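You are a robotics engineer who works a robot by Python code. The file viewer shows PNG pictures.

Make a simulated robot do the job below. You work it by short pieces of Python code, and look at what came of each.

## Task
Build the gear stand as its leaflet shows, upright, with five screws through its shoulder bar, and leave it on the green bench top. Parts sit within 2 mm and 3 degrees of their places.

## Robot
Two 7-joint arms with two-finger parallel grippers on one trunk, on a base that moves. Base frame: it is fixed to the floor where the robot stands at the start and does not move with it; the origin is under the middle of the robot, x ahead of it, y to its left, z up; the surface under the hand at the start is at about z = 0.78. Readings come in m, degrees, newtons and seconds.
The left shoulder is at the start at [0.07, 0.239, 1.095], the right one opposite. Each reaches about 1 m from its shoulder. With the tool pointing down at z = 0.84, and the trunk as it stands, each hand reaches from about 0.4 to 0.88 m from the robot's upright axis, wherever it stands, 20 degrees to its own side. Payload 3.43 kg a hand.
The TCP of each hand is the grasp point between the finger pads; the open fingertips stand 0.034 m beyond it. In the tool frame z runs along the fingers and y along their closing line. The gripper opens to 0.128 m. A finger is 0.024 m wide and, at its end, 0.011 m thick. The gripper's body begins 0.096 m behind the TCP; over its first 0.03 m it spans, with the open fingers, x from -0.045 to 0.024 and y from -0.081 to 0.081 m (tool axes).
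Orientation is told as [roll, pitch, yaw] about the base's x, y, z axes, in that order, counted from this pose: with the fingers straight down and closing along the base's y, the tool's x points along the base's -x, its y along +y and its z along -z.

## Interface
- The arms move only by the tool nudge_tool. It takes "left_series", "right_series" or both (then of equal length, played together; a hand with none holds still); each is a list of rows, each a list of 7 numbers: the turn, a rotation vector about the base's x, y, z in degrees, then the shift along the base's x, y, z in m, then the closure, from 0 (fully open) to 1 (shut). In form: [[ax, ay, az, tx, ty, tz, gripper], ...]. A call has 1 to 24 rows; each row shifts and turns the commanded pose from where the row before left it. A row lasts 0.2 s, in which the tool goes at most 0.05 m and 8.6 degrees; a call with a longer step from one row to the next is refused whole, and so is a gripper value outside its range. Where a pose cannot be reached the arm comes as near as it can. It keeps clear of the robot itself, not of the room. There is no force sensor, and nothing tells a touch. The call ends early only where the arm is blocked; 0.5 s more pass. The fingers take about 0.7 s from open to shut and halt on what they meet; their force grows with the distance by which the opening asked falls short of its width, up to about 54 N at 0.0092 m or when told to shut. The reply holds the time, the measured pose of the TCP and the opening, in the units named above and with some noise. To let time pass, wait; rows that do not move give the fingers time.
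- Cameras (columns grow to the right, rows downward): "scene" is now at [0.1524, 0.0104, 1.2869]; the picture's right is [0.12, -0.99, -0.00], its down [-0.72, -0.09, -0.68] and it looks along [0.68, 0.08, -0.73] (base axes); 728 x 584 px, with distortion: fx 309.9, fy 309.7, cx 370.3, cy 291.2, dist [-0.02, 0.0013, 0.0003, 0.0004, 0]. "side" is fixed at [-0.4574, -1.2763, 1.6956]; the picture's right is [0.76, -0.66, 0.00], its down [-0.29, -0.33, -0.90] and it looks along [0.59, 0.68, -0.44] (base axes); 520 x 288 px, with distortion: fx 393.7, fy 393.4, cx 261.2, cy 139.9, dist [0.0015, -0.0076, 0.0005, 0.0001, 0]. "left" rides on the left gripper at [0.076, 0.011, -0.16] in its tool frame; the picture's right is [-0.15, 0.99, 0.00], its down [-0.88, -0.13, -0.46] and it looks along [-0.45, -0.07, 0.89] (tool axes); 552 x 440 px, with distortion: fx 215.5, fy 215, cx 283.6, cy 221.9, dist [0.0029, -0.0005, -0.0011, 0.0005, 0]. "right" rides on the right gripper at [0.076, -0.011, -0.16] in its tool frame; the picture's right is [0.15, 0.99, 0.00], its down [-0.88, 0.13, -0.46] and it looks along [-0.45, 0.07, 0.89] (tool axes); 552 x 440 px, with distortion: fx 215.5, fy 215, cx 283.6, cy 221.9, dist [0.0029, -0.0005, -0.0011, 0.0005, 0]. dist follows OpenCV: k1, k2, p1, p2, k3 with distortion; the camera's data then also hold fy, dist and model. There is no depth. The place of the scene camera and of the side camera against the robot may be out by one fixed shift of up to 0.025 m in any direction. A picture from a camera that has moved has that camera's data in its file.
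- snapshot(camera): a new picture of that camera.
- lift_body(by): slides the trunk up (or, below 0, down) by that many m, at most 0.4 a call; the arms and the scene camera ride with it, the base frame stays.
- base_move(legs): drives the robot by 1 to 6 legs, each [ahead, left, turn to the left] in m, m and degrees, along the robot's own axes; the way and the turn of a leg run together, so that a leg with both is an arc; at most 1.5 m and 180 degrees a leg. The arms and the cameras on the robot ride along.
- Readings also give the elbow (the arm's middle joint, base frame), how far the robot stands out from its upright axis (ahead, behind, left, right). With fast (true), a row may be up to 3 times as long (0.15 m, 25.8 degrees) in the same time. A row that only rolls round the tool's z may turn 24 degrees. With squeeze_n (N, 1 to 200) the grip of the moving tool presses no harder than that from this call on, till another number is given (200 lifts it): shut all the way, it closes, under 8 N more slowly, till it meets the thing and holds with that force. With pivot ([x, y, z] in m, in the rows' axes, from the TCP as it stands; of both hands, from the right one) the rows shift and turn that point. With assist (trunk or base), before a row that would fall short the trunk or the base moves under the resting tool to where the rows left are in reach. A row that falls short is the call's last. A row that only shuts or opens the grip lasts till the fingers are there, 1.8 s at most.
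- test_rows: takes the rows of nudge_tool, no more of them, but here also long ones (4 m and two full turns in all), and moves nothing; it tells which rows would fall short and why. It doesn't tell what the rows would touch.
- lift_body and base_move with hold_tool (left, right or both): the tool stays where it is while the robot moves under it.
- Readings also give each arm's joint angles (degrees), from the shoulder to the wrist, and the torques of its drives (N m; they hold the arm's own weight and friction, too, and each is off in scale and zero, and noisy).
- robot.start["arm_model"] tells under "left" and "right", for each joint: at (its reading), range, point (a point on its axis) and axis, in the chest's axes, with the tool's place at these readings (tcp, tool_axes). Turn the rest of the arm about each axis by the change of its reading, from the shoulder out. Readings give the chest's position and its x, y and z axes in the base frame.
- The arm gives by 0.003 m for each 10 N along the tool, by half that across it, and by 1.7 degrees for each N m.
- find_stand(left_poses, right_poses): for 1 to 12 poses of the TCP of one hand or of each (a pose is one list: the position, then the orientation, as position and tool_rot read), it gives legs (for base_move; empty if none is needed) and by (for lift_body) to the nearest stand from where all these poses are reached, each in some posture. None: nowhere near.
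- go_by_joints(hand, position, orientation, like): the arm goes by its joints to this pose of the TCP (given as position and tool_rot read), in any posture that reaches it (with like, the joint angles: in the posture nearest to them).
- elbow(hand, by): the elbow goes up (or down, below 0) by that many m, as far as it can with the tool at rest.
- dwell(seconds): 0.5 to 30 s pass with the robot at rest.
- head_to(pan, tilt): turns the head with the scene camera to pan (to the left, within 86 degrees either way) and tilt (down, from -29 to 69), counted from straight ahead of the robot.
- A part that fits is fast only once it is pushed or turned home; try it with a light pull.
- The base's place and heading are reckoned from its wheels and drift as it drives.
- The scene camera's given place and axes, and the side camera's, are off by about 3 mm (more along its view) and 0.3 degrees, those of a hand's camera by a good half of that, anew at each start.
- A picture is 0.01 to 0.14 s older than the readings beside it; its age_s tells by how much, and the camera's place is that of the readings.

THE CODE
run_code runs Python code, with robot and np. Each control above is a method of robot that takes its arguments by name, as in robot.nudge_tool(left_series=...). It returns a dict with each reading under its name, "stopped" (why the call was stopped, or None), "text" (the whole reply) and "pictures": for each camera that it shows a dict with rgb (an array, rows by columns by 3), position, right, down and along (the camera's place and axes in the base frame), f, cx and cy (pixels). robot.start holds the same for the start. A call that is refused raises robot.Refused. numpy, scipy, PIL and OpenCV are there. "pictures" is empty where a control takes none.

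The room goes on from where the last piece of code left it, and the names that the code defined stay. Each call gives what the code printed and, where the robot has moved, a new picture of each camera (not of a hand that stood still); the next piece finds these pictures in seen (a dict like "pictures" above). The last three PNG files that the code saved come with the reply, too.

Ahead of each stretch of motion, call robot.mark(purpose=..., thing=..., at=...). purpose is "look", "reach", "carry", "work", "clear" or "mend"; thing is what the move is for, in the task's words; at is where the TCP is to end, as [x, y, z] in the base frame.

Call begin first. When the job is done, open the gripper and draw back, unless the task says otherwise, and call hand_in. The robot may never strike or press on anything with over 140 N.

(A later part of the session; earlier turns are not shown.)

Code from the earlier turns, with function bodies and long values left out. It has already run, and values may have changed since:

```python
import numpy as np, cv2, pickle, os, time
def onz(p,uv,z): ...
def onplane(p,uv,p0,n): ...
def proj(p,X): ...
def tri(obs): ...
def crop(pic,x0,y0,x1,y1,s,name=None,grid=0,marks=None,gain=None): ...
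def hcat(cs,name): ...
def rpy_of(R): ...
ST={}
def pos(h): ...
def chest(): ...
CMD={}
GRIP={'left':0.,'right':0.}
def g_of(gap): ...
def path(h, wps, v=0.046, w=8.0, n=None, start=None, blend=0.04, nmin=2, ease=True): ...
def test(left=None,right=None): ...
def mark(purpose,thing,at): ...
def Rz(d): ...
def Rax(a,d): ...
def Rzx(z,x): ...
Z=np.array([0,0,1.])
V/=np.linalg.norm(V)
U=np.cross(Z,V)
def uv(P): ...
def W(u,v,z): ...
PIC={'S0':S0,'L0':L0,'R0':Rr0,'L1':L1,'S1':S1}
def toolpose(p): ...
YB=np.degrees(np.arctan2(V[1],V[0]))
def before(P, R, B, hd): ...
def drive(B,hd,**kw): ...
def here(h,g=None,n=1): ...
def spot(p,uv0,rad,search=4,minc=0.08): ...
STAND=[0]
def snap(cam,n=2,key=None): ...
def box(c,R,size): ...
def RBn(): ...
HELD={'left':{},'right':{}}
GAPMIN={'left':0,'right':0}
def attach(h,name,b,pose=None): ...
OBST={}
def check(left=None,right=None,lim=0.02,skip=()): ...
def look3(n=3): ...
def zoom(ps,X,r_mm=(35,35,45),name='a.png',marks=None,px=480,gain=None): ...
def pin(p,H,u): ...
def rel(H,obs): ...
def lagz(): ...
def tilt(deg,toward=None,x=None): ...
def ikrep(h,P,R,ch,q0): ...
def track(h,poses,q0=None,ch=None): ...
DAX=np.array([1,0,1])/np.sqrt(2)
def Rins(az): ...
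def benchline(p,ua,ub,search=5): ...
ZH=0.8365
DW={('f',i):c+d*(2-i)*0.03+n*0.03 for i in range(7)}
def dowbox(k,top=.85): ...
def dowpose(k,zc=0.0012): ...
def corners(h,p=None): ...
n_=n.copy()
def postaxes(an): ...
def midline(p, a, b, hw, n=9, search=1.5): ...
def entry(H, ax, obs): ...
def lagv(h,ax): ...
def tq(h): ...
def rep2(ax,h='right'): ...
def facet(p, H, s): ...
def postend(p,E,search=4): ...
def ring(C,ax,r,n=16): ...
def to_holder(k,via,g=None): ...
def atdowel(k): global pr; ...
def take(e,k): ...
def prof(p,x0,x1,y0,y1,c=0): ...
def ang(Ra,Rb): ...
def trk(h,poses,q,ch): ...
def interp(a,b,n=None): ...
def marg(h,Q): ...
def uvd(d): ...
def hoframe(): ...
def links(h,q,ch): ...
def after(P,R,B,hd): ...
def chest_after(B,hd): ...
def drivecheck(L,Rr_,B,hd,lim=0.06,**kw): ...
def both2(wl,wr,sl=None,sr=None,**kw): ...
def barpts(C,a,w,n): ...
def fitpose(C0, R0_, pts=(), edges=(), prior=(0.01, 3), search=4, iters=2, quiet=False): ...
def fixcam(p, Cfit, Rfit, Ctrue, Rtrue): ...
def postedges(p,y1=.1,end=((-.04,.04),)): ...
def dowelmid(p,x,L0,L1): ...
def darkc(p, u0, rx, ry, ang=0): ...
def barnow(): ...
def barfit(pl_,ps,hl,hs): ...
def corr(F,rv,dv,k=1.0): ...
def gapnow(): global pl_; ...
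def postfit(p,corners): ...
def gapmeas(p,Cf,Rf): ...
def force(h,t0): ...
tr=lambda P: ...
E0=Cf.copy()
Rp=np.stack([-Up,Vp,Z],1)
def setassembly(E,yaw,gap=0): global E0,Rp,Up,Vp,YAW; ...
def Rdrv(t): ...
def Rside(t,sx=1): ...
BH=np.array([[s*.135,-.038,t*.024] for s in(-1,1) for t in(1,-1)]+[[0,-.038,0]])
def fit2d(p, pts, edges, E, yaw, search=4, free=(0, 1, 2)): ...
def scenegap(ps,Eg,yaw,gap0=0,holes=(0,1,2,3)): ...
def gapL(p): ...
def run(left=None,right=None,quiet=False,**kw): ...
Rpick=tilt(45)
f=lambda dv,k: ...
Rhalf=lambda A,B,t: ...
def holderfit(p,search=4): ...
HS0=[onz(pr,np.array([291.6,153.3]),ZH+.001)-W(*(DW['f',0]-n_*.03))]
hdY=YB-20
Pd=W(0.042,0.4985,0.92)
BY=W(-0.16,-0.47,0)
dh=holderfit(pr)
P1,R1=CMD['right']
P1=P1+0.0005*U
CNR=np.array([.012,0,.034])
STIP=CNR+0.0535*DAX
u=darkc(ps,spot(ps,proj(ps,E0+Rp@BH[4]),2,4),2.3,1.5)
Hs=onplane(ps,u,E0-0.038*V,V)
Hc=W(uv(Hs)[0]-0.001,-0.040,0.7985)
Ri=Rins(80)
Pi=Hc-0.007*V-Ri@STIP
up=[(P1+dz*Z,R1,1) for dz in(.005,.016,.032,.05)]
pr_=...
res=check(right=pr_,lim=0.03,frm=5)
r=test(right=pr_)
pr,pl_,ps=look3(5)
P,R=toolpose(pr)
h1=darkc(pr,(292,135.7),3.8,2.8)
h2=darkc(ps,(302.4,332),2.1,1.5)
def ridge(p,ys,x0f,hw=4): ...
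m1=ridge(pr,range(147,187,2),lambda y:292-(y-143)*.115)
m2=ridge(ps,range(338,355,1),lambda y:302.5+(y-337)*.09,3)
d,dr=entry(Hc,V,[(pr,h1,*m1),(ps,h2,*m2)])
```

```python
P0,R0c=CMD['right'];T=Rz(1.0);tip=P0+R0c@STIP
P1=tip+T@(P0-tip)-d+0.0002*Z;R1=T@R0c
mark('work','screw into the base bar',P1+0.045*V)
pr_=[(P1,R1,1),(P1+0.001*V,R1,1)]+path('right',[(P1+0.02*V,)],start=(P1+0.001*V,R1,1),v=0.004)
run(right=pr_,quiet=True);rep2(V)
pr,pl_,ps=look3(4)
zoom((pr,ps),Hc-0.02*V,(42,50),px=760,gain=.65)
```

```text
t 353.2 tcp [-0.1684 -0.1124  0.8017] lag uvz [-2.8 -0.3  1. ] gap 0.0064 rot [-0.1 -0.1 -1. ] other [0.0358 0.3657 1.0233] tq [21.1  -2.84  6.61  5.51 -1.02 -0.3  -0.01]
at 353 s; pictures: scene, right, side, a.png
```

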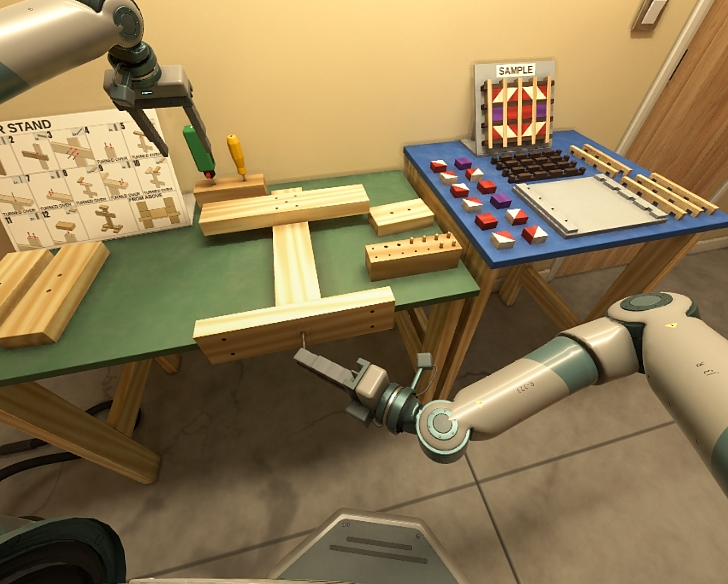

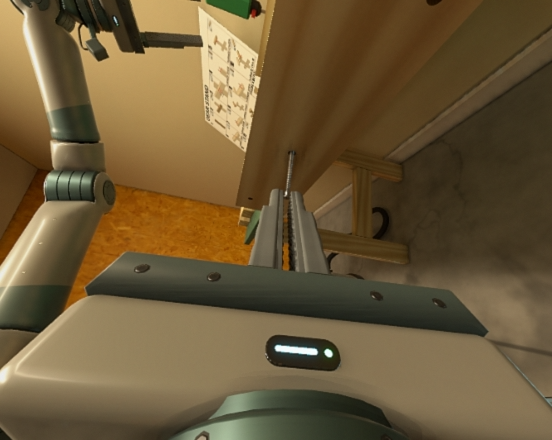

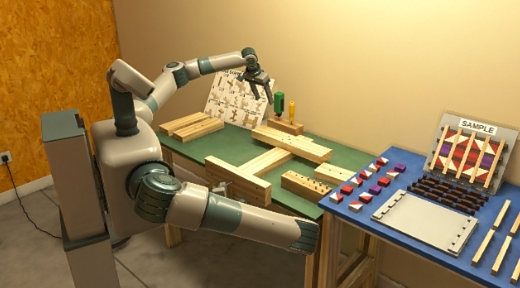

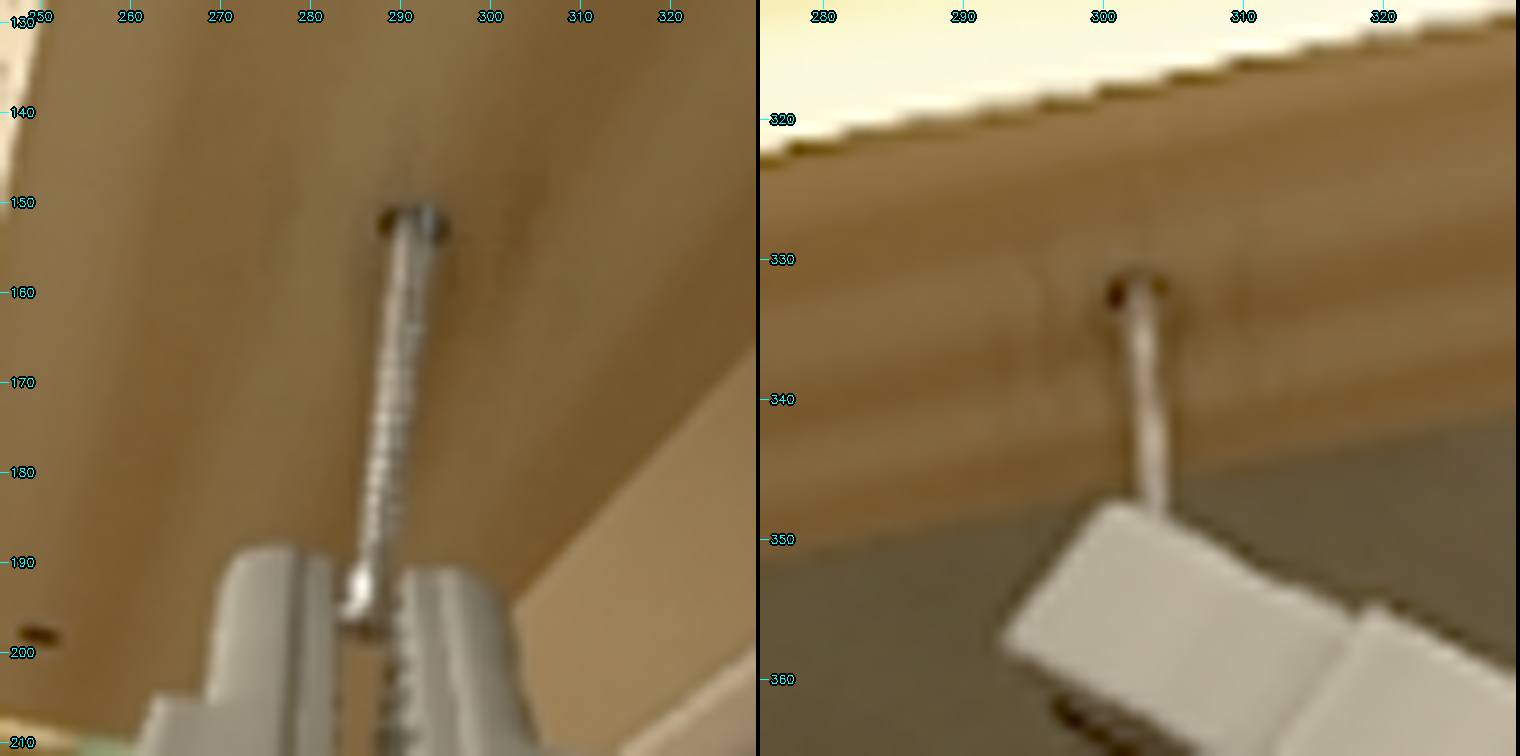

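```python
run(right=path('right',[(CMD['right'][0]+0.026*V,)],v=0.005),quiet=True);rep2(V)
pr,pl_,ps=look3(4)
zoom((pr,ps),Hc-0.015*V,(36,45),px=760,gain=.65)
u=darkc(pr,(288.3,178),3.8,2);P,R=toolpose(pr);print(u,[ (t,proj(pr,P+R@(CNR+t*DAX)).round(1)) for t in(-.009,0,.014,.016,.018)])
```

```text
t 355.1 tcp [-0.1685 -0.0861  0.8006] lag uvz [-2.7 -0.6  2.1] gap 0.0064 rot [-0.  -0.  -0.8] other [0.0359 0.3658 1.0232] tq [22.01 -1.95  8.85  5.33 -0.87 -0.46  0.13]
[288.2847 178.0203] [(-0.009, array([285.7, 198.3])), (0, array([286.7, 189.8])), (0.014, array([288.1, 176.9])), (0.016, array([288.3, 175.1])), (0.018, array([288.5, 173.3]))]
at 355 s; pictures: scene, right, side, a.png
```

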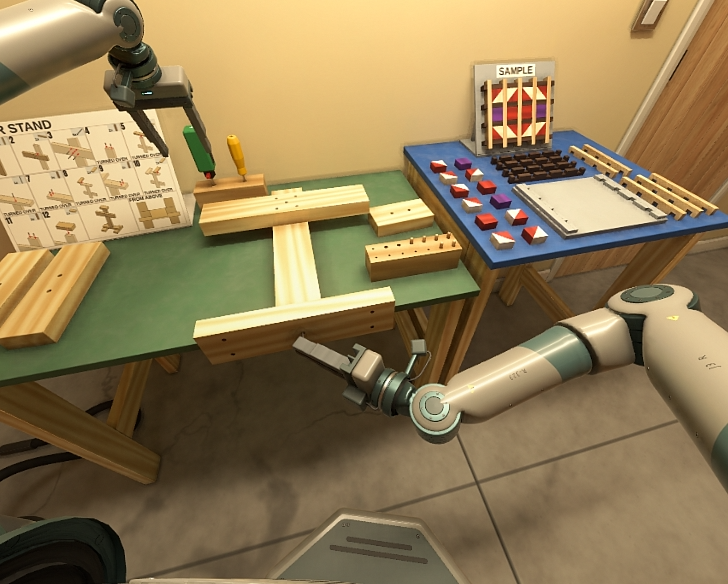

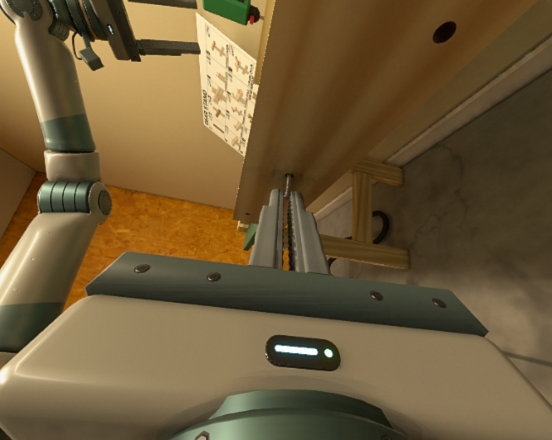

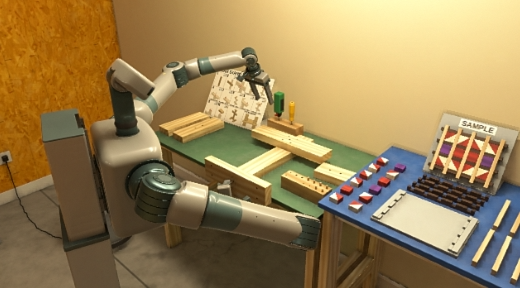

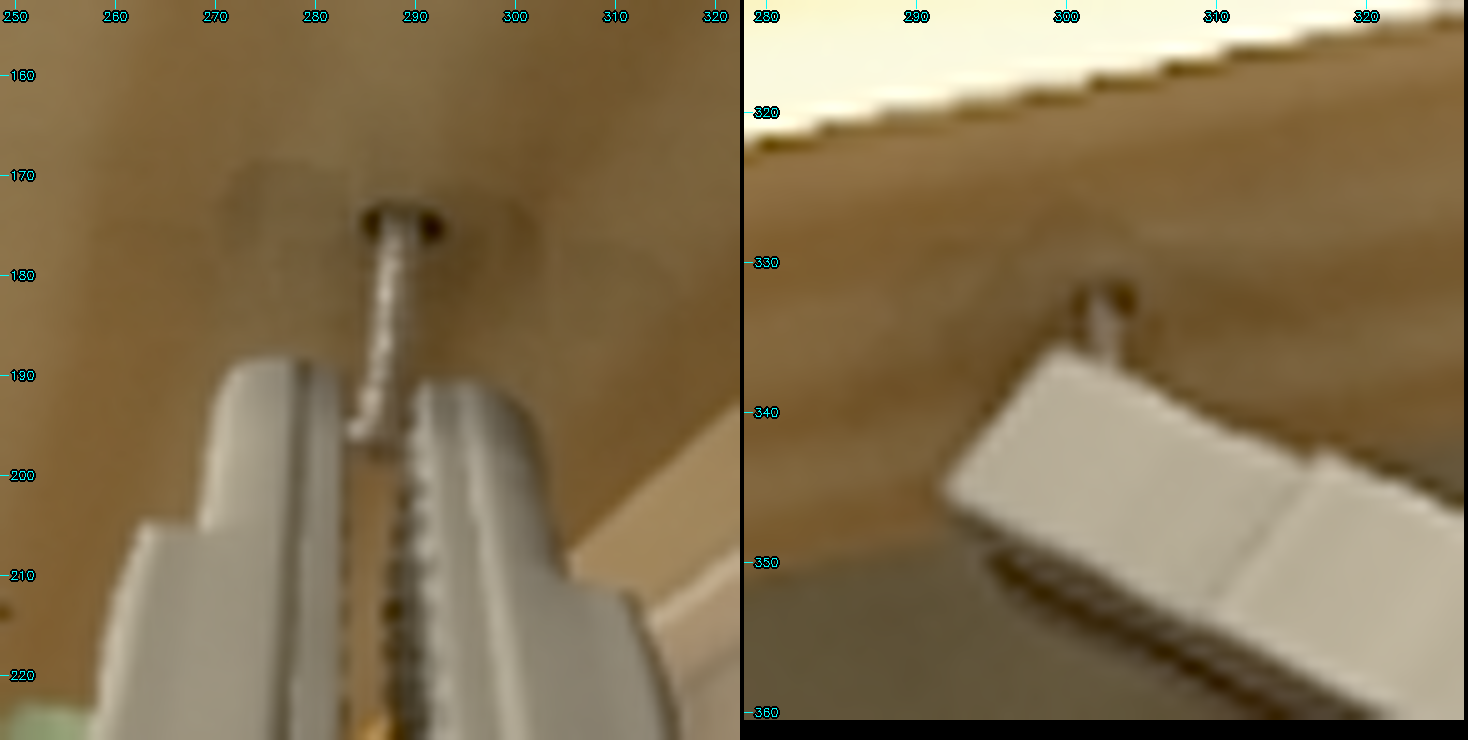

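```python
HELD['right'].clear();GAPMIN['right']=0
OBST['screw']=box(E0-0.05*V+0.0015*Z,RBn(),[.008,.026,.008])
P0,R0c=CMD['right'];g2=g_of(0.02)
Pp3=dowpose(('f',3))+dh
s=(P0,R0c,g2)
pr_=[s]+path('right',[(P0-0.024*V,),(P0-0.03*V+0.075*Z+0.03*U,Rhalf(R0c,Rpick,.06)),(W(-0.21,-0.01,0.96),Rhalf(R0c,Rpick,.5)),before(Pp3+0.055*Z-0.012*V,Rpick,BY,hdY)],start=s,blend=0.012)
res=check(right=pr_,lim=0.03,frm=1);Q=track('right',pr_);r=test(right=pr_)
drivecheck(here('left')[0],pr_[-1],BY,hdY,lim=0.05);print(links('right',Q[-1],chest_after(BY,hdY)))
```

```text
rows 21 near: r.tip+1/screw 2@1, r.tip-1/screw 8@1, r.tip+1/basebar 20@1, r.tip-1/basebar 20@1
right max err 0.0001 at 20 end [  57.   23.  -49.  125.   35. -102.   49.] min [  57.   12. -119.  125.  -41. -102.    0.] max [ 70.  23. -49. 139.  35. -49.  49.] step 8.0
every row is in reach
rows 12 near: l.tip-1/driver 16@11, l.tip+1/driver 23@10, l.tip-1/yellow 27@11, l.fin-1/driver 38@11, l.fin+1/driver 38@11, r.tip-1/dwf4 44@10, r.tip+1/dwf3 44@10, r.tip-1/dwf3 44@10
[[-0.66, -0.21, 0.9], [-0.42, -0.07, 1.09]]
at 355 s; pictures: scene, side
```

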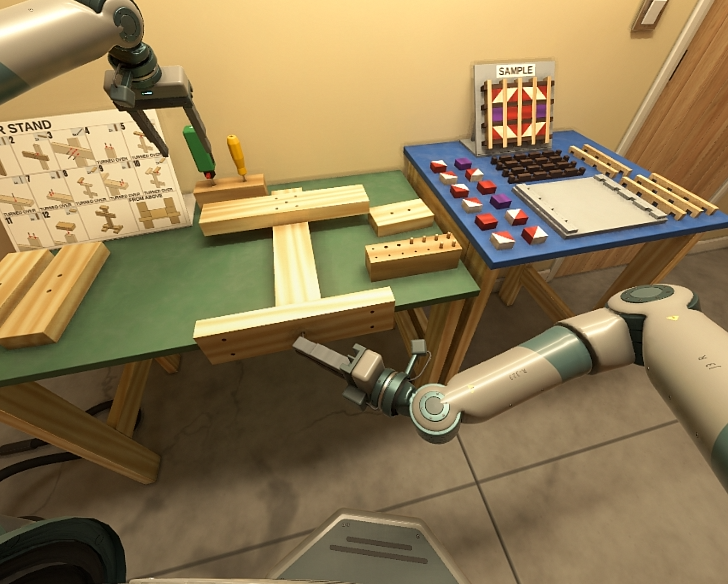

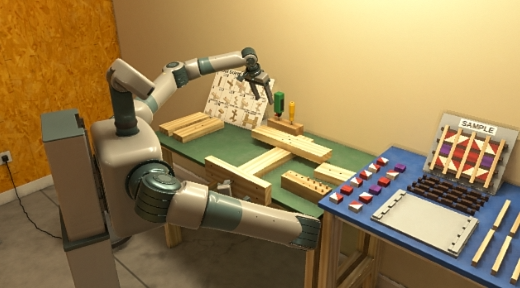

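```python
mark('clear','screw',pr_[-1][0])
run(right=pr_,squeeze_n=200)
ps=snap('scene',4);PIC['scr6']=ps['raw']
c1=crop(ps,270,305,340,365,10,gain=.65)
mark('reach','power driver',Pd)
drive(BY,hdY);STAND[0]=7
pr,pl_,ps=look3(4)
hcat([c1,crop(pl_,190,130,400,300,4,grid=10,gain=.8)],'a.png')
```

```text
left [0.7513 0.1138 1.0232] [0.8, -24.9, 6.7] gap 0.0802 err mm [-0.3  1.1  3.5] deg [0.7 0.2 0. ] q [106.9, 49.5, -96.5, 69.4, 81.6, -80.8, 39.6]
right [ 0.4756 -0.3889  0.9253] [-0.1, -44.3, 7.2] gap 0.0203 err mm [ 0.9  2.8 -0.8] deg [-0.2  0.7  0.1] q [56.1, 21.3, -47.2, 125.9, 34.7, -104.5, 47.1]
t 360.1 chest [-0.1166, -0.1982, 1.0942] base [-0.119, -0.1977, -13.0]
left [0.818  0.1312 1.021 ] [0.8, -24.7, 7.0] gap 0.0802 err mm [0. 0. 0.] deg [0. 0. 0.] q [106.8, 49.5, -96.5, 69.3, 81.6, -80.8, 39.5]
right [ 0.5447 -0.3754  0.9239] [0.2, -44.1, 7.4] gap 0.0203 err mm [0. 0. 0.] deg [0. 0. 0.] q [56.1, 21.3, -47.2, 125.8, 34.8, -104.5, 47.0]
t 361.6 chest [-0.0485, -0.1864, 1.0952] base [-0.0499, -0.186, -12.5]
base uv [-0.1601 -0.467   0.    ]
at 362 s; pictures: scene, right, left, side, a.png
```

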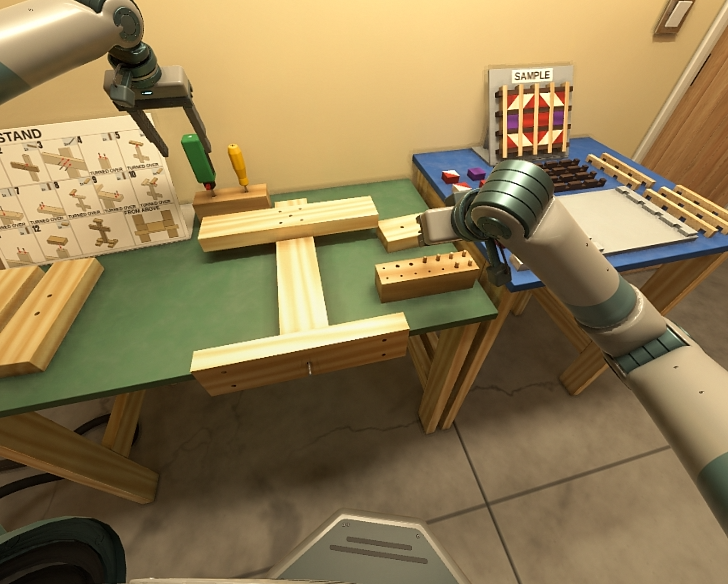

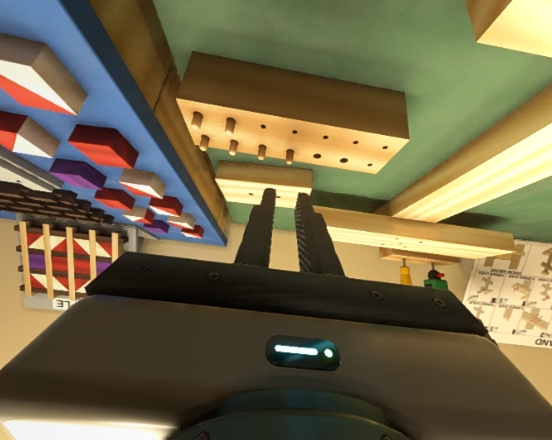

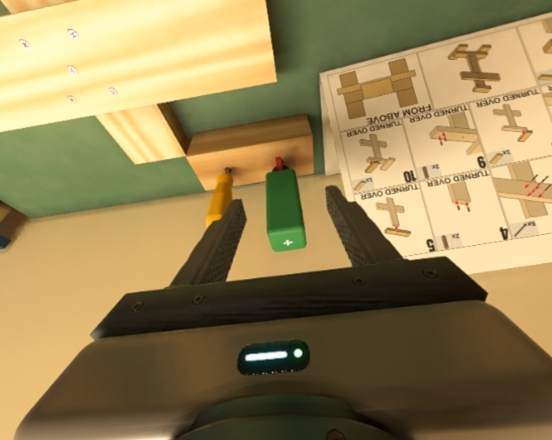

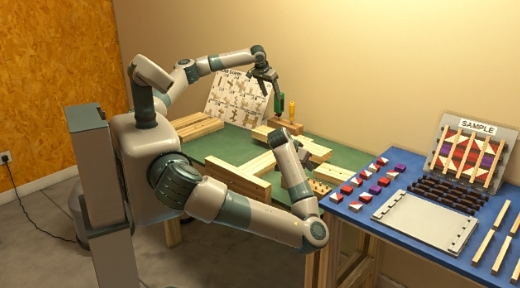

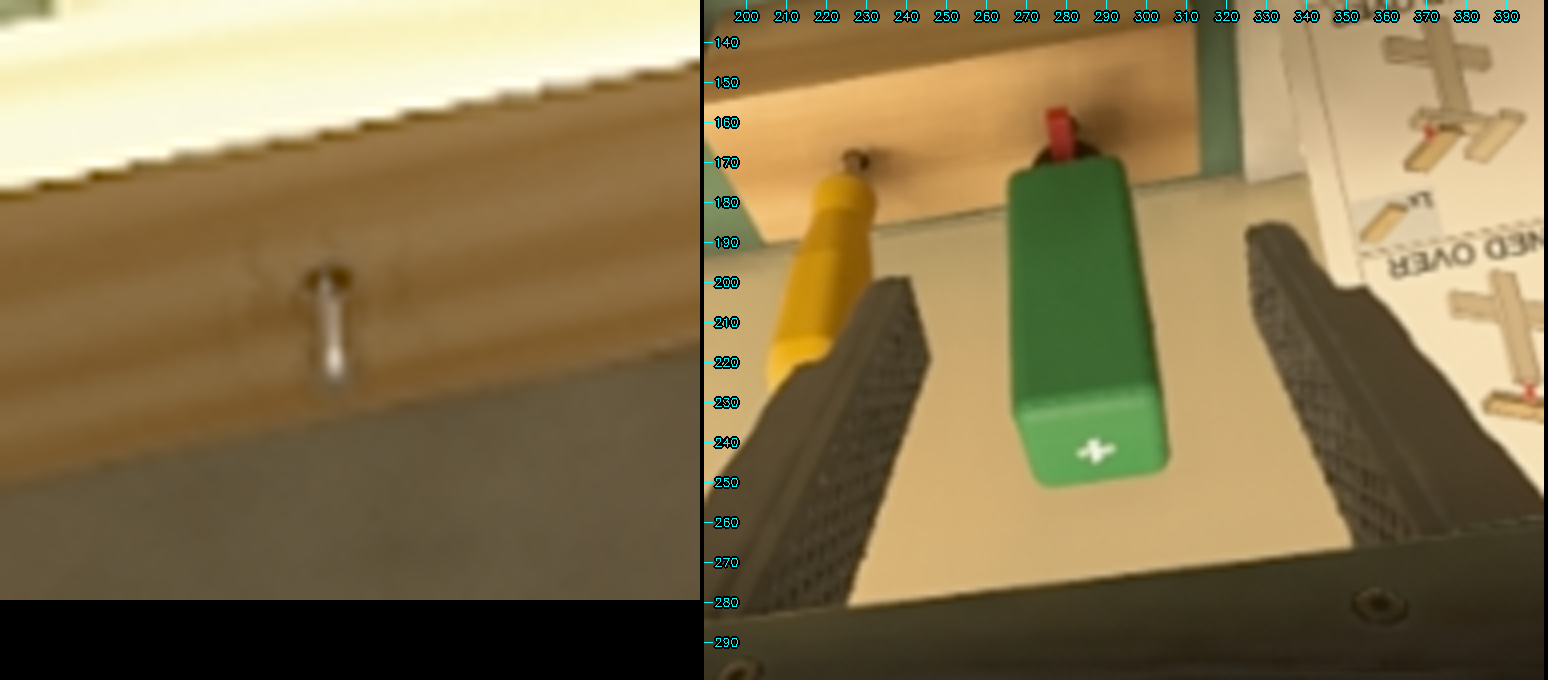

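```python
crop(ps,165,120,285,230,8,'a.png',grid=10)
Xt=onz(pl_,np.array([287.3,242.]),1.003);Xy=onz(pl_,np.array([227.3,169.7]),.8465);print('top',uv(Xt),'yellow hole',uv(Xy))
print('block corners',uv(onz(pl_,np.array([[313.,173.],[204.3,191.]]),.8465)))
Rdv=np.stack([-U,V,Z],1)
ed=[(pl_,[s*.021,-.020,-.095],[s*.021,-.020,-.01],12) for s in(1,-1)]
Cd,Rdf=fitpose(Xt,Rdv,[(pl_,np.zeros(3),np.array([287.3,242.]))],ed,prior=(.003,2));print(uv(Cd),uvd(Rdf[:,2]))
HS0[0]=np.zeros(3);HS0[0]=onz(pr,np.array([385.,147.]),ZH+.001)-W(*(DW['f',0]-n_*.03));dh=holderfit(pr)
```

```text
top [0.0392 0.4951 1.003 ] yellow hole [-0.0452  0.5008  0.8465]
block corners [[ 0.0917  0.5348  0.8465]
 [-0.0992  0.5367  0.8465]]
fit shift(body) mm [ 0.3  5.4 -3.5] turn(body) deg [ 2.34  0.42 -1.03] pts [[0.0, 0.0]] edges [(12, -0.12), (12, 0.05)]
[0.0389 0.5004 0.9995] [-0.007  -0.0409  0.9991]
holder shift u,v,z mm [-0.8 -5.3  3. ] 5 0.72
at 362 s; pictures: a.png
```

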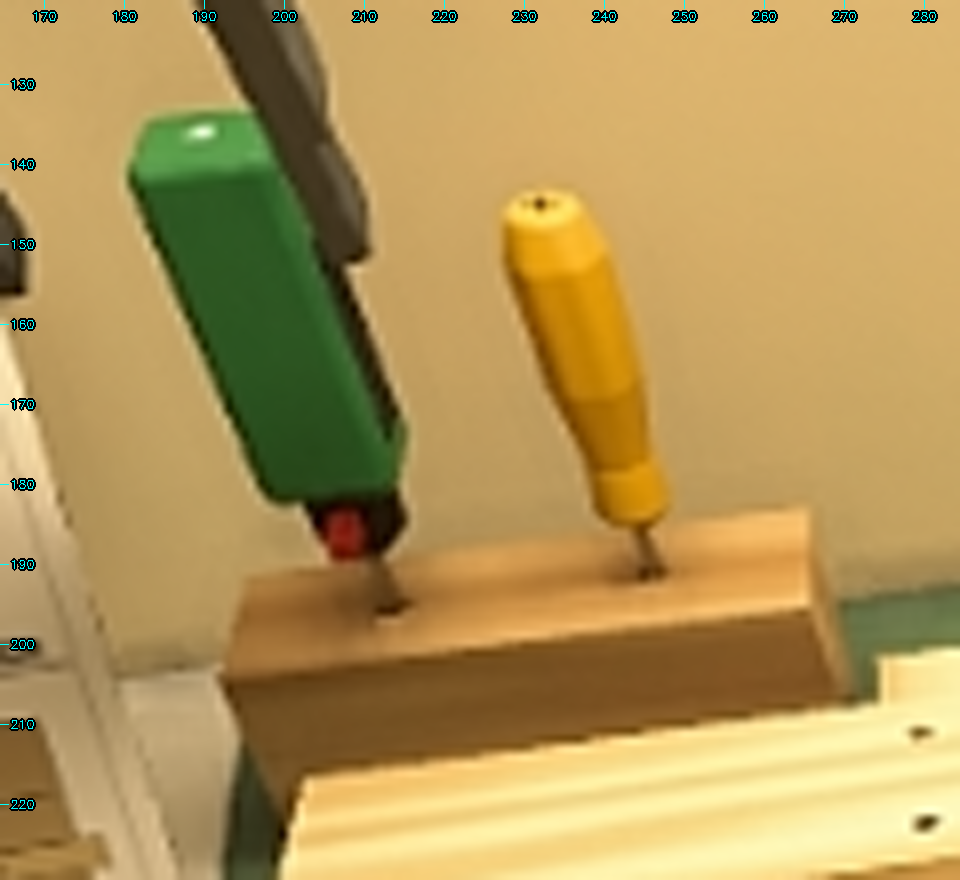

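```python
qs=pin(ps,Xy,np.array([245.8,190.8]))
Xh=onz(qs,np.array([213.5,195.2]),.8465);Xt,e=tri([(pl_,np.array([287.3,242.])),(qs,np.array([189.7,135.8]))]);print(uv(Xh),uv(Xt),e,uv(onz(ps,np.array([245.8,190.8]),.8465)))
Xt=onz(pl_,np.array([287.3,242.]),0.5*(Xt[2]+1.003));ax=(Xt-Xh)/np.linalg.norm(Xt-Xh);print(uvd(ax),uv(Xt))
Pd=Xh+ax*(0.9145-.8465)
OBST['driver']=box(Xh+ax*(.9525-.8465),Rzx(ax,-U),[.042,.045,.101])
Rd=Rz(-0.7)@tilt(25)
pl=path('left',[(Pd-0.075*Rd[:,2],Rd),(Pd,)],v=0.025,blend=0.02)
Xd=W(*DW['f',3])+dh;Pp=Xd+0.0004*Z-Rpick@CNR
Pc=Pp+(CMD['right'][0]-pos('right'))
pr_=path('right',[(Pc+0.022*Z,Rz(-.3)@Rax(U,-.8)@Rpick)],v=0.02)
pr_+=[(Pc+dz*Z,pr_[-1][1],g2) for dz in(.012,.004,0)]
check(left=pl,right=pr_,lim=0.02);test(left=pl,right=pr_);print(rpy_of(pr_[-1][1]),rpy_of(Rpick),ST['right_tool_rot'])
```

```text
[0.0396 0.4986 0.8465] [0.039  0.4984 1.0008] [array([-0.01,  0.02]), array([-0.01,  0.01])] [-0.0413  0.5032  0.8465]
[-0.003  -0.0118  0.9999] [0.0391 0.4967 1.0019]
rows 7 near: r.tip+1/holder 4@4, r.tip-1/holder 4@4, r.tip-1/dwf4 4@2, r.tip+1/dwf3 5@2, l.body/driver 6@6, r.tip-1/dwf3 7@2, l.aux/driver 9@6, l.fin-1/yellow 12@4, l.tip-1/driver 13@0, l.fin-1/driver 16@1, l.tip-1/yellow 18@4, l.tip+1/driver 19@4, l.fin+1/driver 19@5
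every row is in reach
[ -0.     -45.8      6.9701] [ -0.     -45.       7.2701] [0.2, -44.1, 7.4]
at 362 s; pictures: scene, side
```

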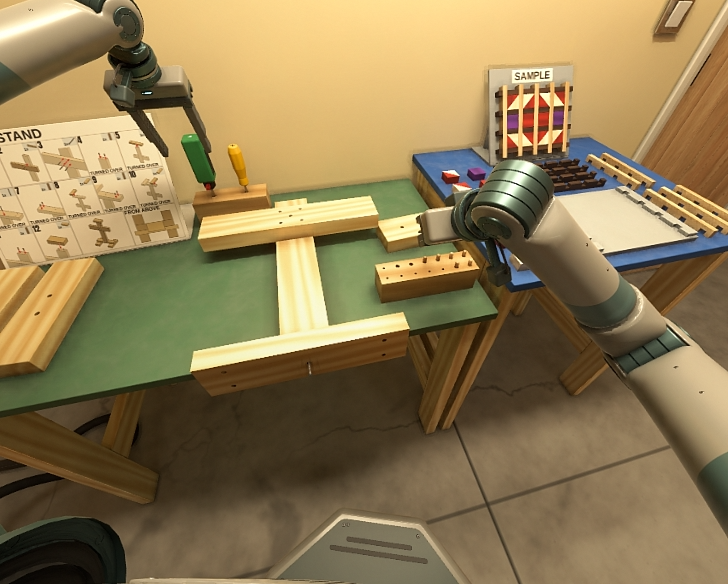

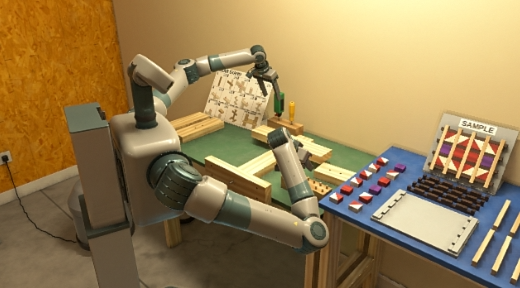

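```python
Rq=Rax(U,-.4)@Rpick
pr_=path('right',[(Pc+0.022*Z,Rq)],v=0.02);pr_+=[(Pc+dz*Z,Rq,g2) for dz in(.012,.004,0.0005)]
run(left=pl,right=pr_)
pr,pl_,ps=look3(4)
dh=holderfit(pr);X=W(*DW['f',3])+dh
P,R=toolpose(pr);e=P+R@CNR-X;print('corner - hole',(uvd(e)*1e3).round(1))
hcat([crop(pr,255,165,320,220,8,grid=5,marks=proj(pr,np.array([X,X+.014*Z])),gain=.7),crop(pl_,190,100,400,330,3,grid=20,gain=.8),crop(ps,150,90,270,230,5,grid=20)],'a.png')
```

```text
left [0.8812 0.1325 0.916 ] [0.0, -25.0, 6.7] gap 0.0802 err mm [-0.7 -1.4  1.5] deg [-0.   0.   0.1] q [95.8, 42.7, -96.4, 52.5, 82.0, -68.7, 31.4]
right [ 0.5511 -0.3755  0.8729] [-0.4, -45.3, 7.7] gap 0.0203 err mm [-0.3  0.3  0. ] deg [-0.3  0.1  0.1] q [50.5, 23.0, -50.2, 124.4, 28.3, -97.4, 45.6]
t 363.3 chest [-0.0492, -0.1871, 1.0952] base [-0.0499, -0.186, -12.4]
holder shift u,v,z mm [-0.8 -4.2  0.9] 5 0.46
corner - hole [-0.7 -2.4  1.4]
at 363 s; pictures: scene, right, left, side, a.png
```

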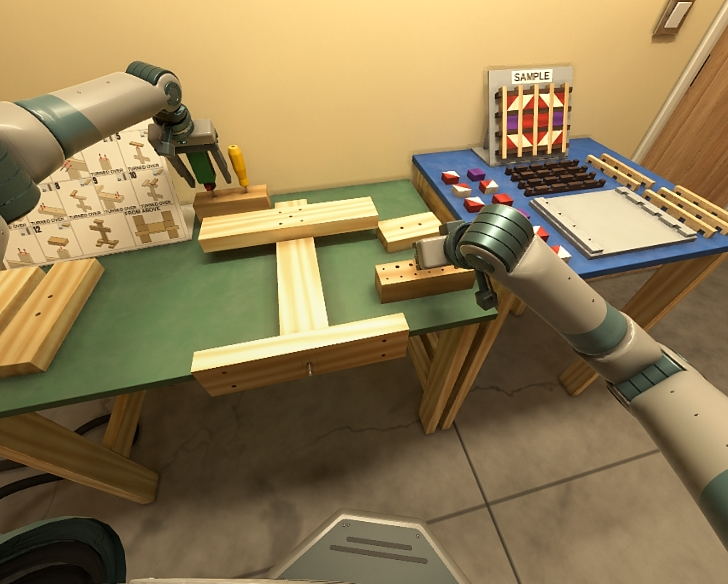

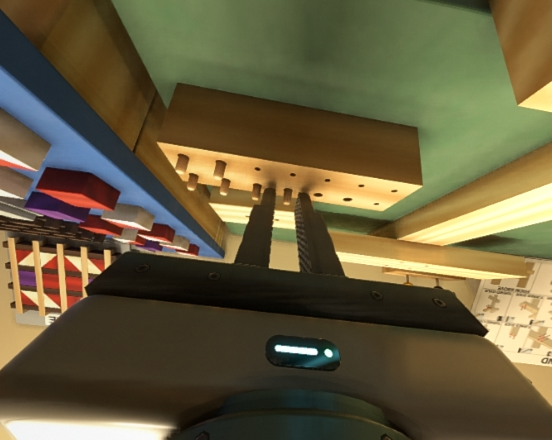

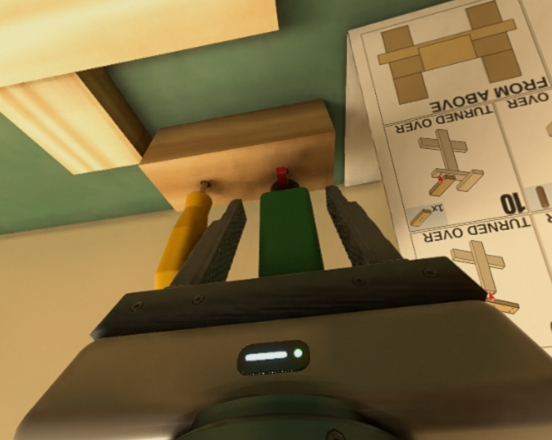

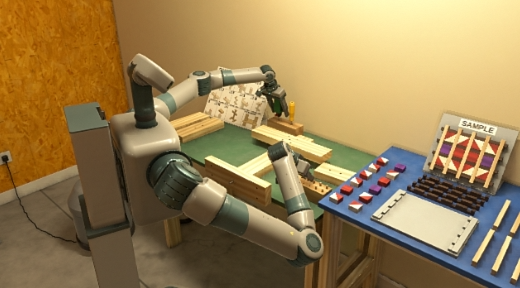

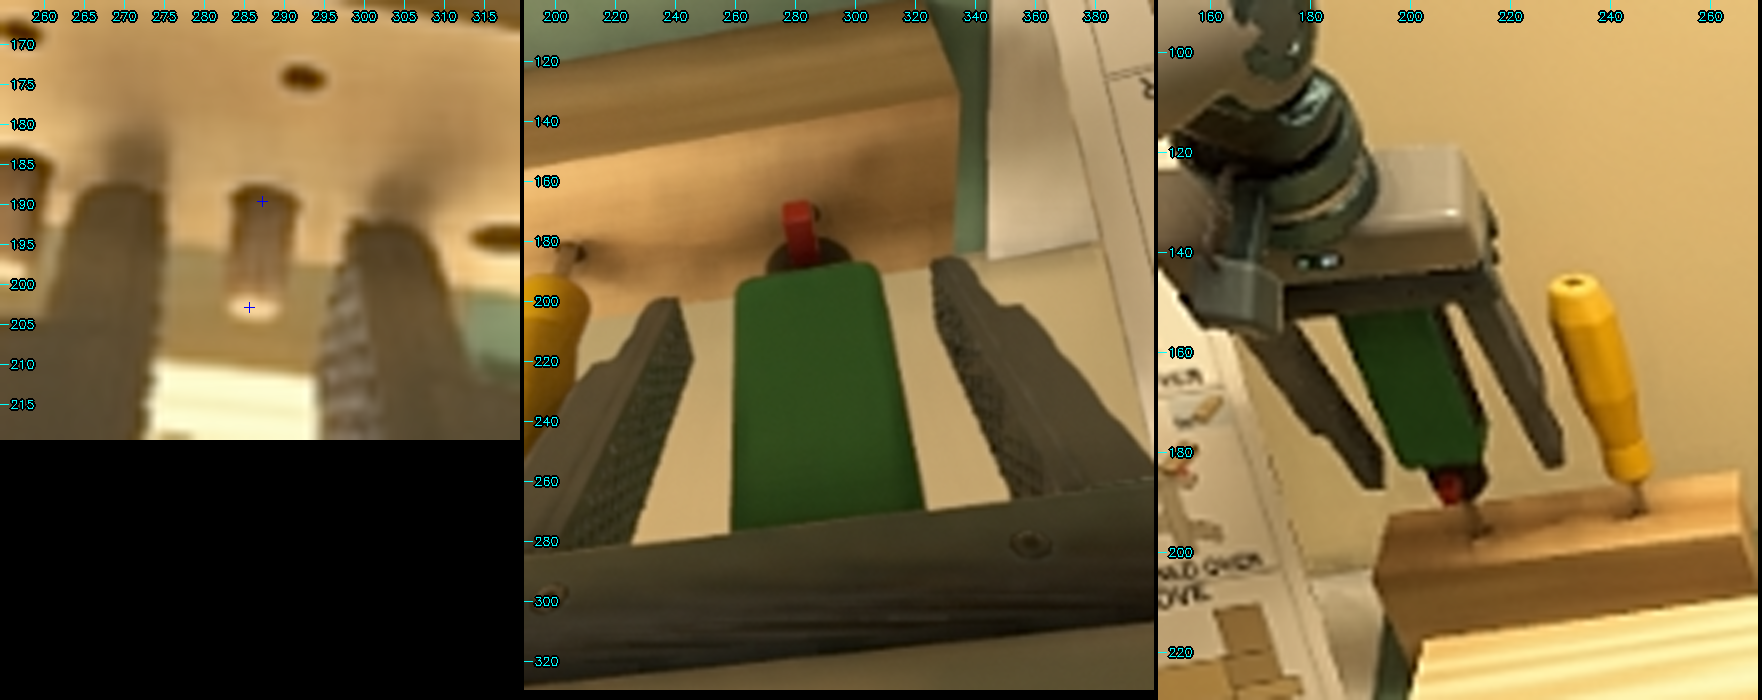

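```python
P1,R1=CMD['right'];P1=P1+0.0006*U+0.002*V-0.0005*Z;PLd,RLd=CMD['left']
run(left=[(PLd,RLd,GRIP['left'])]*2+[(PLd,RLd,1)],right=[(P1,R1,g2)]*2+[(P1,R1,1)],squeeze_n=200)
GAPMIN.update(left=0.042,right=0.008);OBST.pop('dwf3');drv=OBST.pop('driver')
attach('right','dowel',box(P1+R1@(CNR+0.002*DAX),RBn(),[.008,.008,.03]))
attach('left','driver',drv);attach('left','bit',box(Xh+ax*(.842-.8465),Rzx(ax,-U),[.008,.008,.122]))
pl_=snap('left',3);Pt,Rt=toolpose(pl_);DTIP=Rt.T@(Xh-0.066*ax-Pt);DAXL=Rt.T@(-ax);print(DTIP,DAXL)
DRV0=dict(P=PLd,R=RLd,Xh=Xh,Xy=Xy,pic=pl_['raw'],scene=ps['raw'])
BZ=W(-0.12,-0.78,0);hdZ=YB
Rdr=Rzx(V*np.cos(np.radians(25))-U*np.sin(np.radians(25)),U)
Pdr=W(-0.154,-0.0635-0.006,.7965)-Rdr@DTIP;print(uv(Pdr))
wl=[(PLd+0.095*Z,),(PLd+0.12*Z-0.08*V-0.02*U,),before(Pdr+0.13*U+0.21*Z-0.015*V,Rdr,BZ,hdZ)]
pl=[(PLd+dz*Z,RLd,1) for dz in(.006,.02,.04)];pl+=path('left',wl,start=pl[-1],blend=0.02)
pr_=[(P1+dz*Z,R1,1) for dz in(.005,.014,.028)];pr_+=path('right',[(P1+0.06*Z,),before(W(-0.27,-0.15,0.96),Rhalf(Rpick,Ri,.6),BZ,hdZ)],start=pr_[-1],blend=0.02,n=len(pl)-3)
check(left=pl,right=pr_,lim=0.04,frm=4);test(left=pl,right=pr_);QL=track('left',pl);QR=track('right',pr_);print(links('left',QL[-1],chest()),links('right',QR[-1],chest()))
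drivecheck(pl[-1],pr_[-1],BZ,hdZ,lim=0.06)
cZ=chest_after(BZ,hdZ);print(ikrep('left',Pdr,Rdr,cZ,QL[-1]))
```

```text
left [0.881  0.1328 0.917 ] [0.2, -24.9, 6.4] gap 0.0419 err mm [-0.9 -1.1  2.5] deg [ 0.2  0.1 -0.1] q [95.7, 42.5, -96.2, 52.1, 82.0, -68.8, 30.8]
right [ 0.5515 -0.3744  0.8735] [-0.3, -45.5, 7.3] gap 0.0063 err mm [-1.8  0.5  1.1] deg [-0.2 -0.1 -0.2] q [50.5, 22.7, -50.2, 124.2, 27.9, -97.5, 45.9]
t 365.4 chest [-0.0496, -0.1866, 1.0953] base [-0.0499, -0.186, -12.4]
[0.0558 0.0008 0.123 ] [ 0.4124 -0.0005  0.911 ]
[-0.1525 -0.2045  0.7957]
rows 25 near: l.bit/block 2@4, r.dowel/dwf4 21@4, l.tip-1/yellow 26@6, r.dowel/holder 27@4, r.tip+1/dwf4 30@4, r.tip-1/dwf4 30@4, l.fin-1/yellow 31@4
left hand would fall short: row 20, 21, 22, 23, 24 (row 20: joint 4 at its end (1 is at the shoulder); short by 0.018 m and 5.0 degrees; the last pose is in reach with the trunk moved by 0.05 m; with assist the robot looks for a place from which the rows are in reach)
left max err 0.0301 at 24 end [ 114.   31. -144.  141.  -27.  -85.   42.] min [  96.   31. -144.   47.  -27.  -86.   27.] max [114.  55. -95. 141.  84. -69.  53.] step 13.0
right max err 0.0002 at 23 end [ 55.  49. -63. 136.   6. -65.   9.] min [  51.   21.  -63.  123.    6. -102.    9.] max [ 57.  49. -48. 136.  33. -65.  46.] step 3.0
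[[0.11, 0.08, 1.22], [-0.1, -0.05, 0.99]] [[-0.78, -0.35, 0.93], [-0.51, -0.15, 1.01]]
rows 12 near: r.dowel/blue 50@1
[  84.    9. -141.  118.  -29.  -99.   40.] 0.0001 elbow [ 0.16 -0.29  1.02] wrist(robot) [ 0.36  0.07 -0.3 ]
at 365 s; pictures: scene, right, left, side
```

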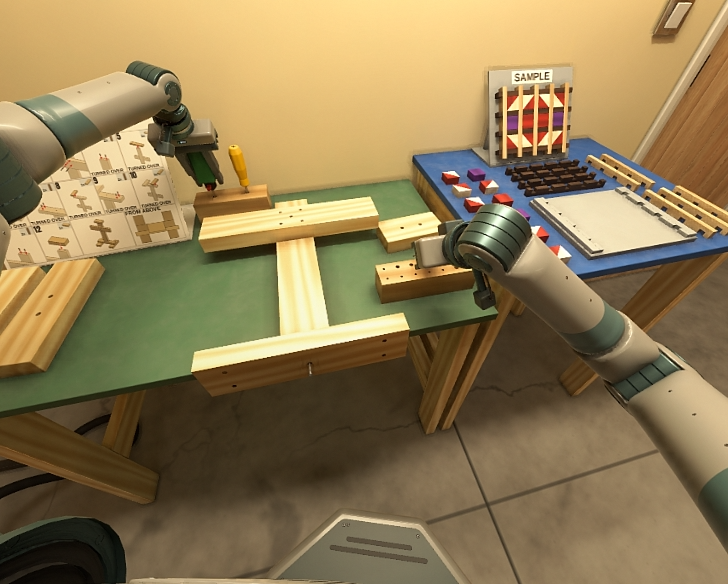

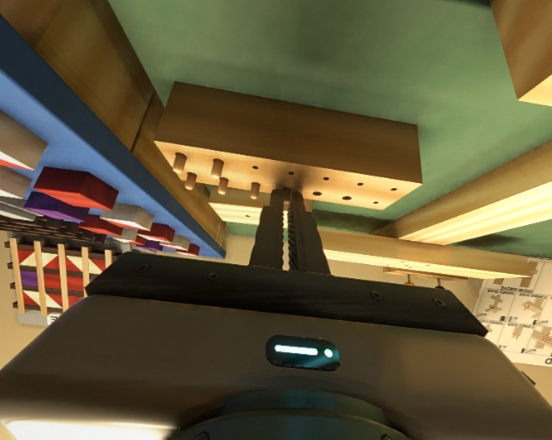

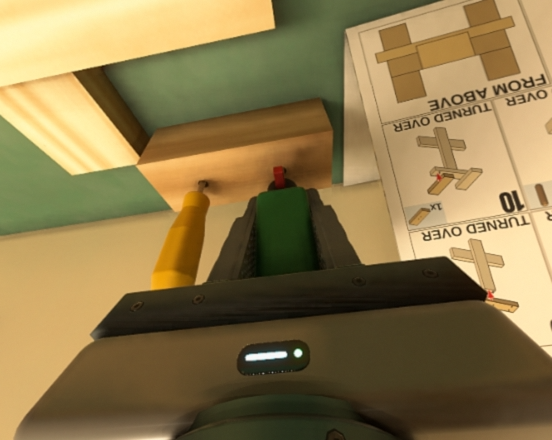

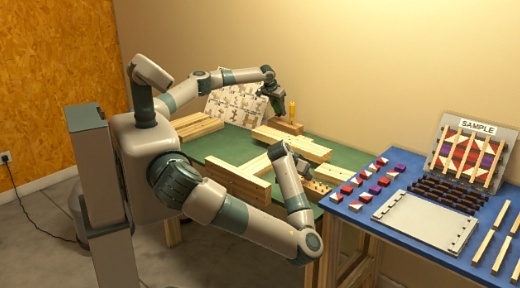

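```python
BZ=W(-0.14,-0.83,0)
wl=[(PLd+0.10*Z,),(PLd+0.12*Z-0.08*V-0.02*U,),before(Pdr+0.09*U+0.18*Z+0.01*V,Rdr,BZ,hdZ)]
pl=[(PLd+dz*Z,RLd,1) for dz in(.006,.02,.04)];pl+=path('left',wl,start=pl[-1],blend=0.02)
pr_=[(P1+dz*Z,R1,1) for dz in(.005,.014,.028)];pr_+=path('right',[(P1+0.06*Z,),before(W(-0.29,-0.19,0.96),Rhalf(Rpick,Ri,.6),BZ,hdZ)],start=pr_[-1],blend=0.02,n=len(pl)-3)
check(left=pl,right=pr_,lim=0.06,frm=6);test(left=pl,right=pr_);QL=track('left',pl);QR=track('right',pr_);print(links('left',QL[-1],chest()),links('right',QR[-1],chest()),uv(pl[-1][0]),uv(pr_[-1][0]))
drivecheck(pl[-1],pr_[-1],BZ,hdZ,lim=0.06)
cZ=chest_after(BZ,hdZ);print(ikrep('left',Pdr,Rdr,cZ,QL[-1]));print(ikrep('right',dowpose(('f',4)),Rpick,cZ,QR[-1]))
```

```text
rows 25 near: l.tip-1/yellow 26@6, r.dowel/dwf4 35@6, r.dowel/dwn5 40@6, r.dowel/dwf5 40@6, l.driver/yellow 42@6, l.bit/shoulder 43@9, r.dowel/blue 45@22, l.bit/block 47@6, r.dowel/holder 47@6, r.tip+1/dwf4 52@6, r.tip-1/dwf4 52@6, l.bit/yellow 56@6, r.tip+1/blue 57@24, r.dowel/dwf6 58@15, r.body/blue 59@24, r.wrist/blue 59@24, r.cam/blue 59@24
every row is in reach
left max err 0.0002 at 1 end [ 101.   36. -128.  132.  -24.  -74.   30.] min [  96.   36. -128.   46.  -24.  -81.   26.] max [108.  52. -95. 133.  84. -69.  53.] step 13.0
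right max err 0.0002 at 23 end [ 55.  48. -62. 134.   6. -64.   8.] min [  51.   21.  -62.  123.    6. -102.    8.] max [ 57.  48. -48. 134.  33. -64.  46.] step 3.0
[[0.14, 0.09, 1.15], [-0.14, -0.01, 0.98]] [[-0.78, -0.34, 0.93], [-0.52, -0.15, 1.01]] [-0.301   0.1574  0.9757] [-0.5167  0.0852  0.96  ]
rows 12 near: r.dowel/blue 48@1
[  79.   19. -130.  113.  -35.  -84.   34.] 0.0000 elbow [ 0.21 -0.36  0.99] wrist(robot) [ 0.41  0.09 -0.3 ]
[ 70.  24. -48.  53.  40. -60.  20.] 0.0000 elbow [-0.53 -0.38  0.98] wrist(robot) [ 0.77 -0.31 -0.06]
at 365 s; pictures: scene, side
```

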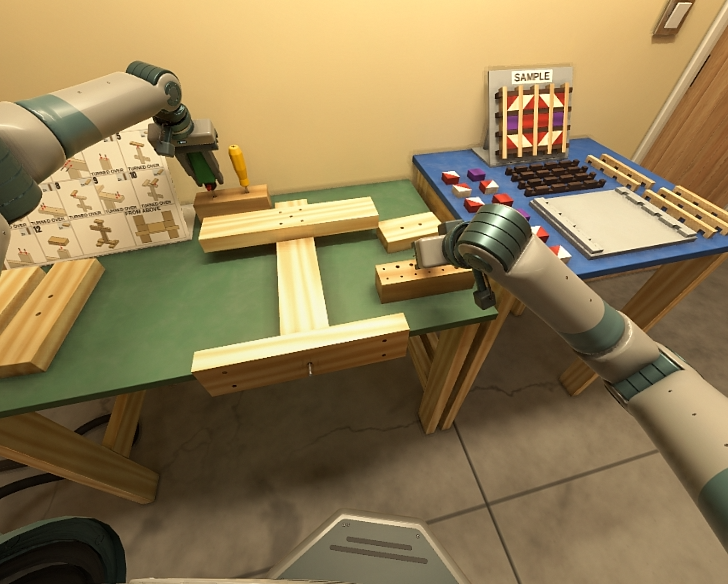

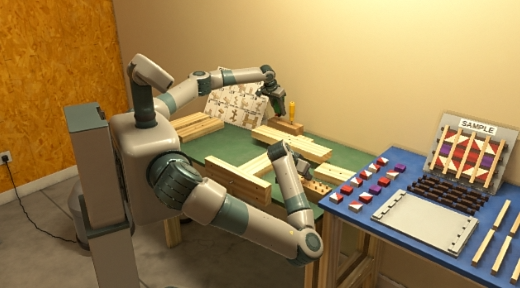

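```python
mark('carry','power driver',Pdr)
run(left=pl,right=pr_)
pl_=snap('left',3);c1=crop(pl_,220,110,340,230,6,grid=10,gain=.7,marks=proj(pl_,toolpose(pl_)[0]+toolpose(pl_)[1]@DTIP))
drive(BZ,hdZ);STAND[0]=8
pr,pl_,ps=look3(4)
hcat([c1,crop(ps,300,190,540,320,4,grid=10,gain=.7,marks=proj(ps,np.array([E0+Rp@b for b in BH])))],'a.png')
```

```text
left [ 0.5842 -0.2494  0.9765] [90.1, 0.1, -127.3] gap 0.0419 err mm [-3.2 -2.6  0.8] deg [ 0.  -0.1  0.1] q [98.8, 37.7, -123.8, 133.4, -23.1, -74.2, 26.1]
right [ 0.54   -0.4699  0.9607] [-75.0, -31.9, 89.2] gap 0.0063 err mm [-3.   0.   0.7] deg [ 0.2  0.  -0.1] q [55.2, 48.1, -62.6, 135.4, 6.0, -65.5, 8.6]
t 372.0 chest [-0.0488, -0.1884, 1.0945] base [-0.0499, -0.186, -12.5]
left [ 0.2078 -0.0629  0.9785] [90.0, 0.1, -108.1] gap 0.0419 err mm [0. 0. 0.] deg [0. 0. 0.] q [98.8, 37.7, -123.8, 133.4, -23.0, -74.2, 26.1]
right [ 0.2374 -0.285   0.9597] [-75.2, -31.9, 108.5] gap 0.0063 err mm [0. 0. 0.] deg [0. 0. 0.] q [55.2, 48.1, -62.6, 135.5, 6.0, -65.5, 8.6]
t 374.7 chest [-0.411, -0.2123, 1.0944] base [-0.418, -0.2117, 6.3]
base uv [-0.139  -0.8354  0.    ]
at 375 s; pictures: scene, right, left, side, a.png
```

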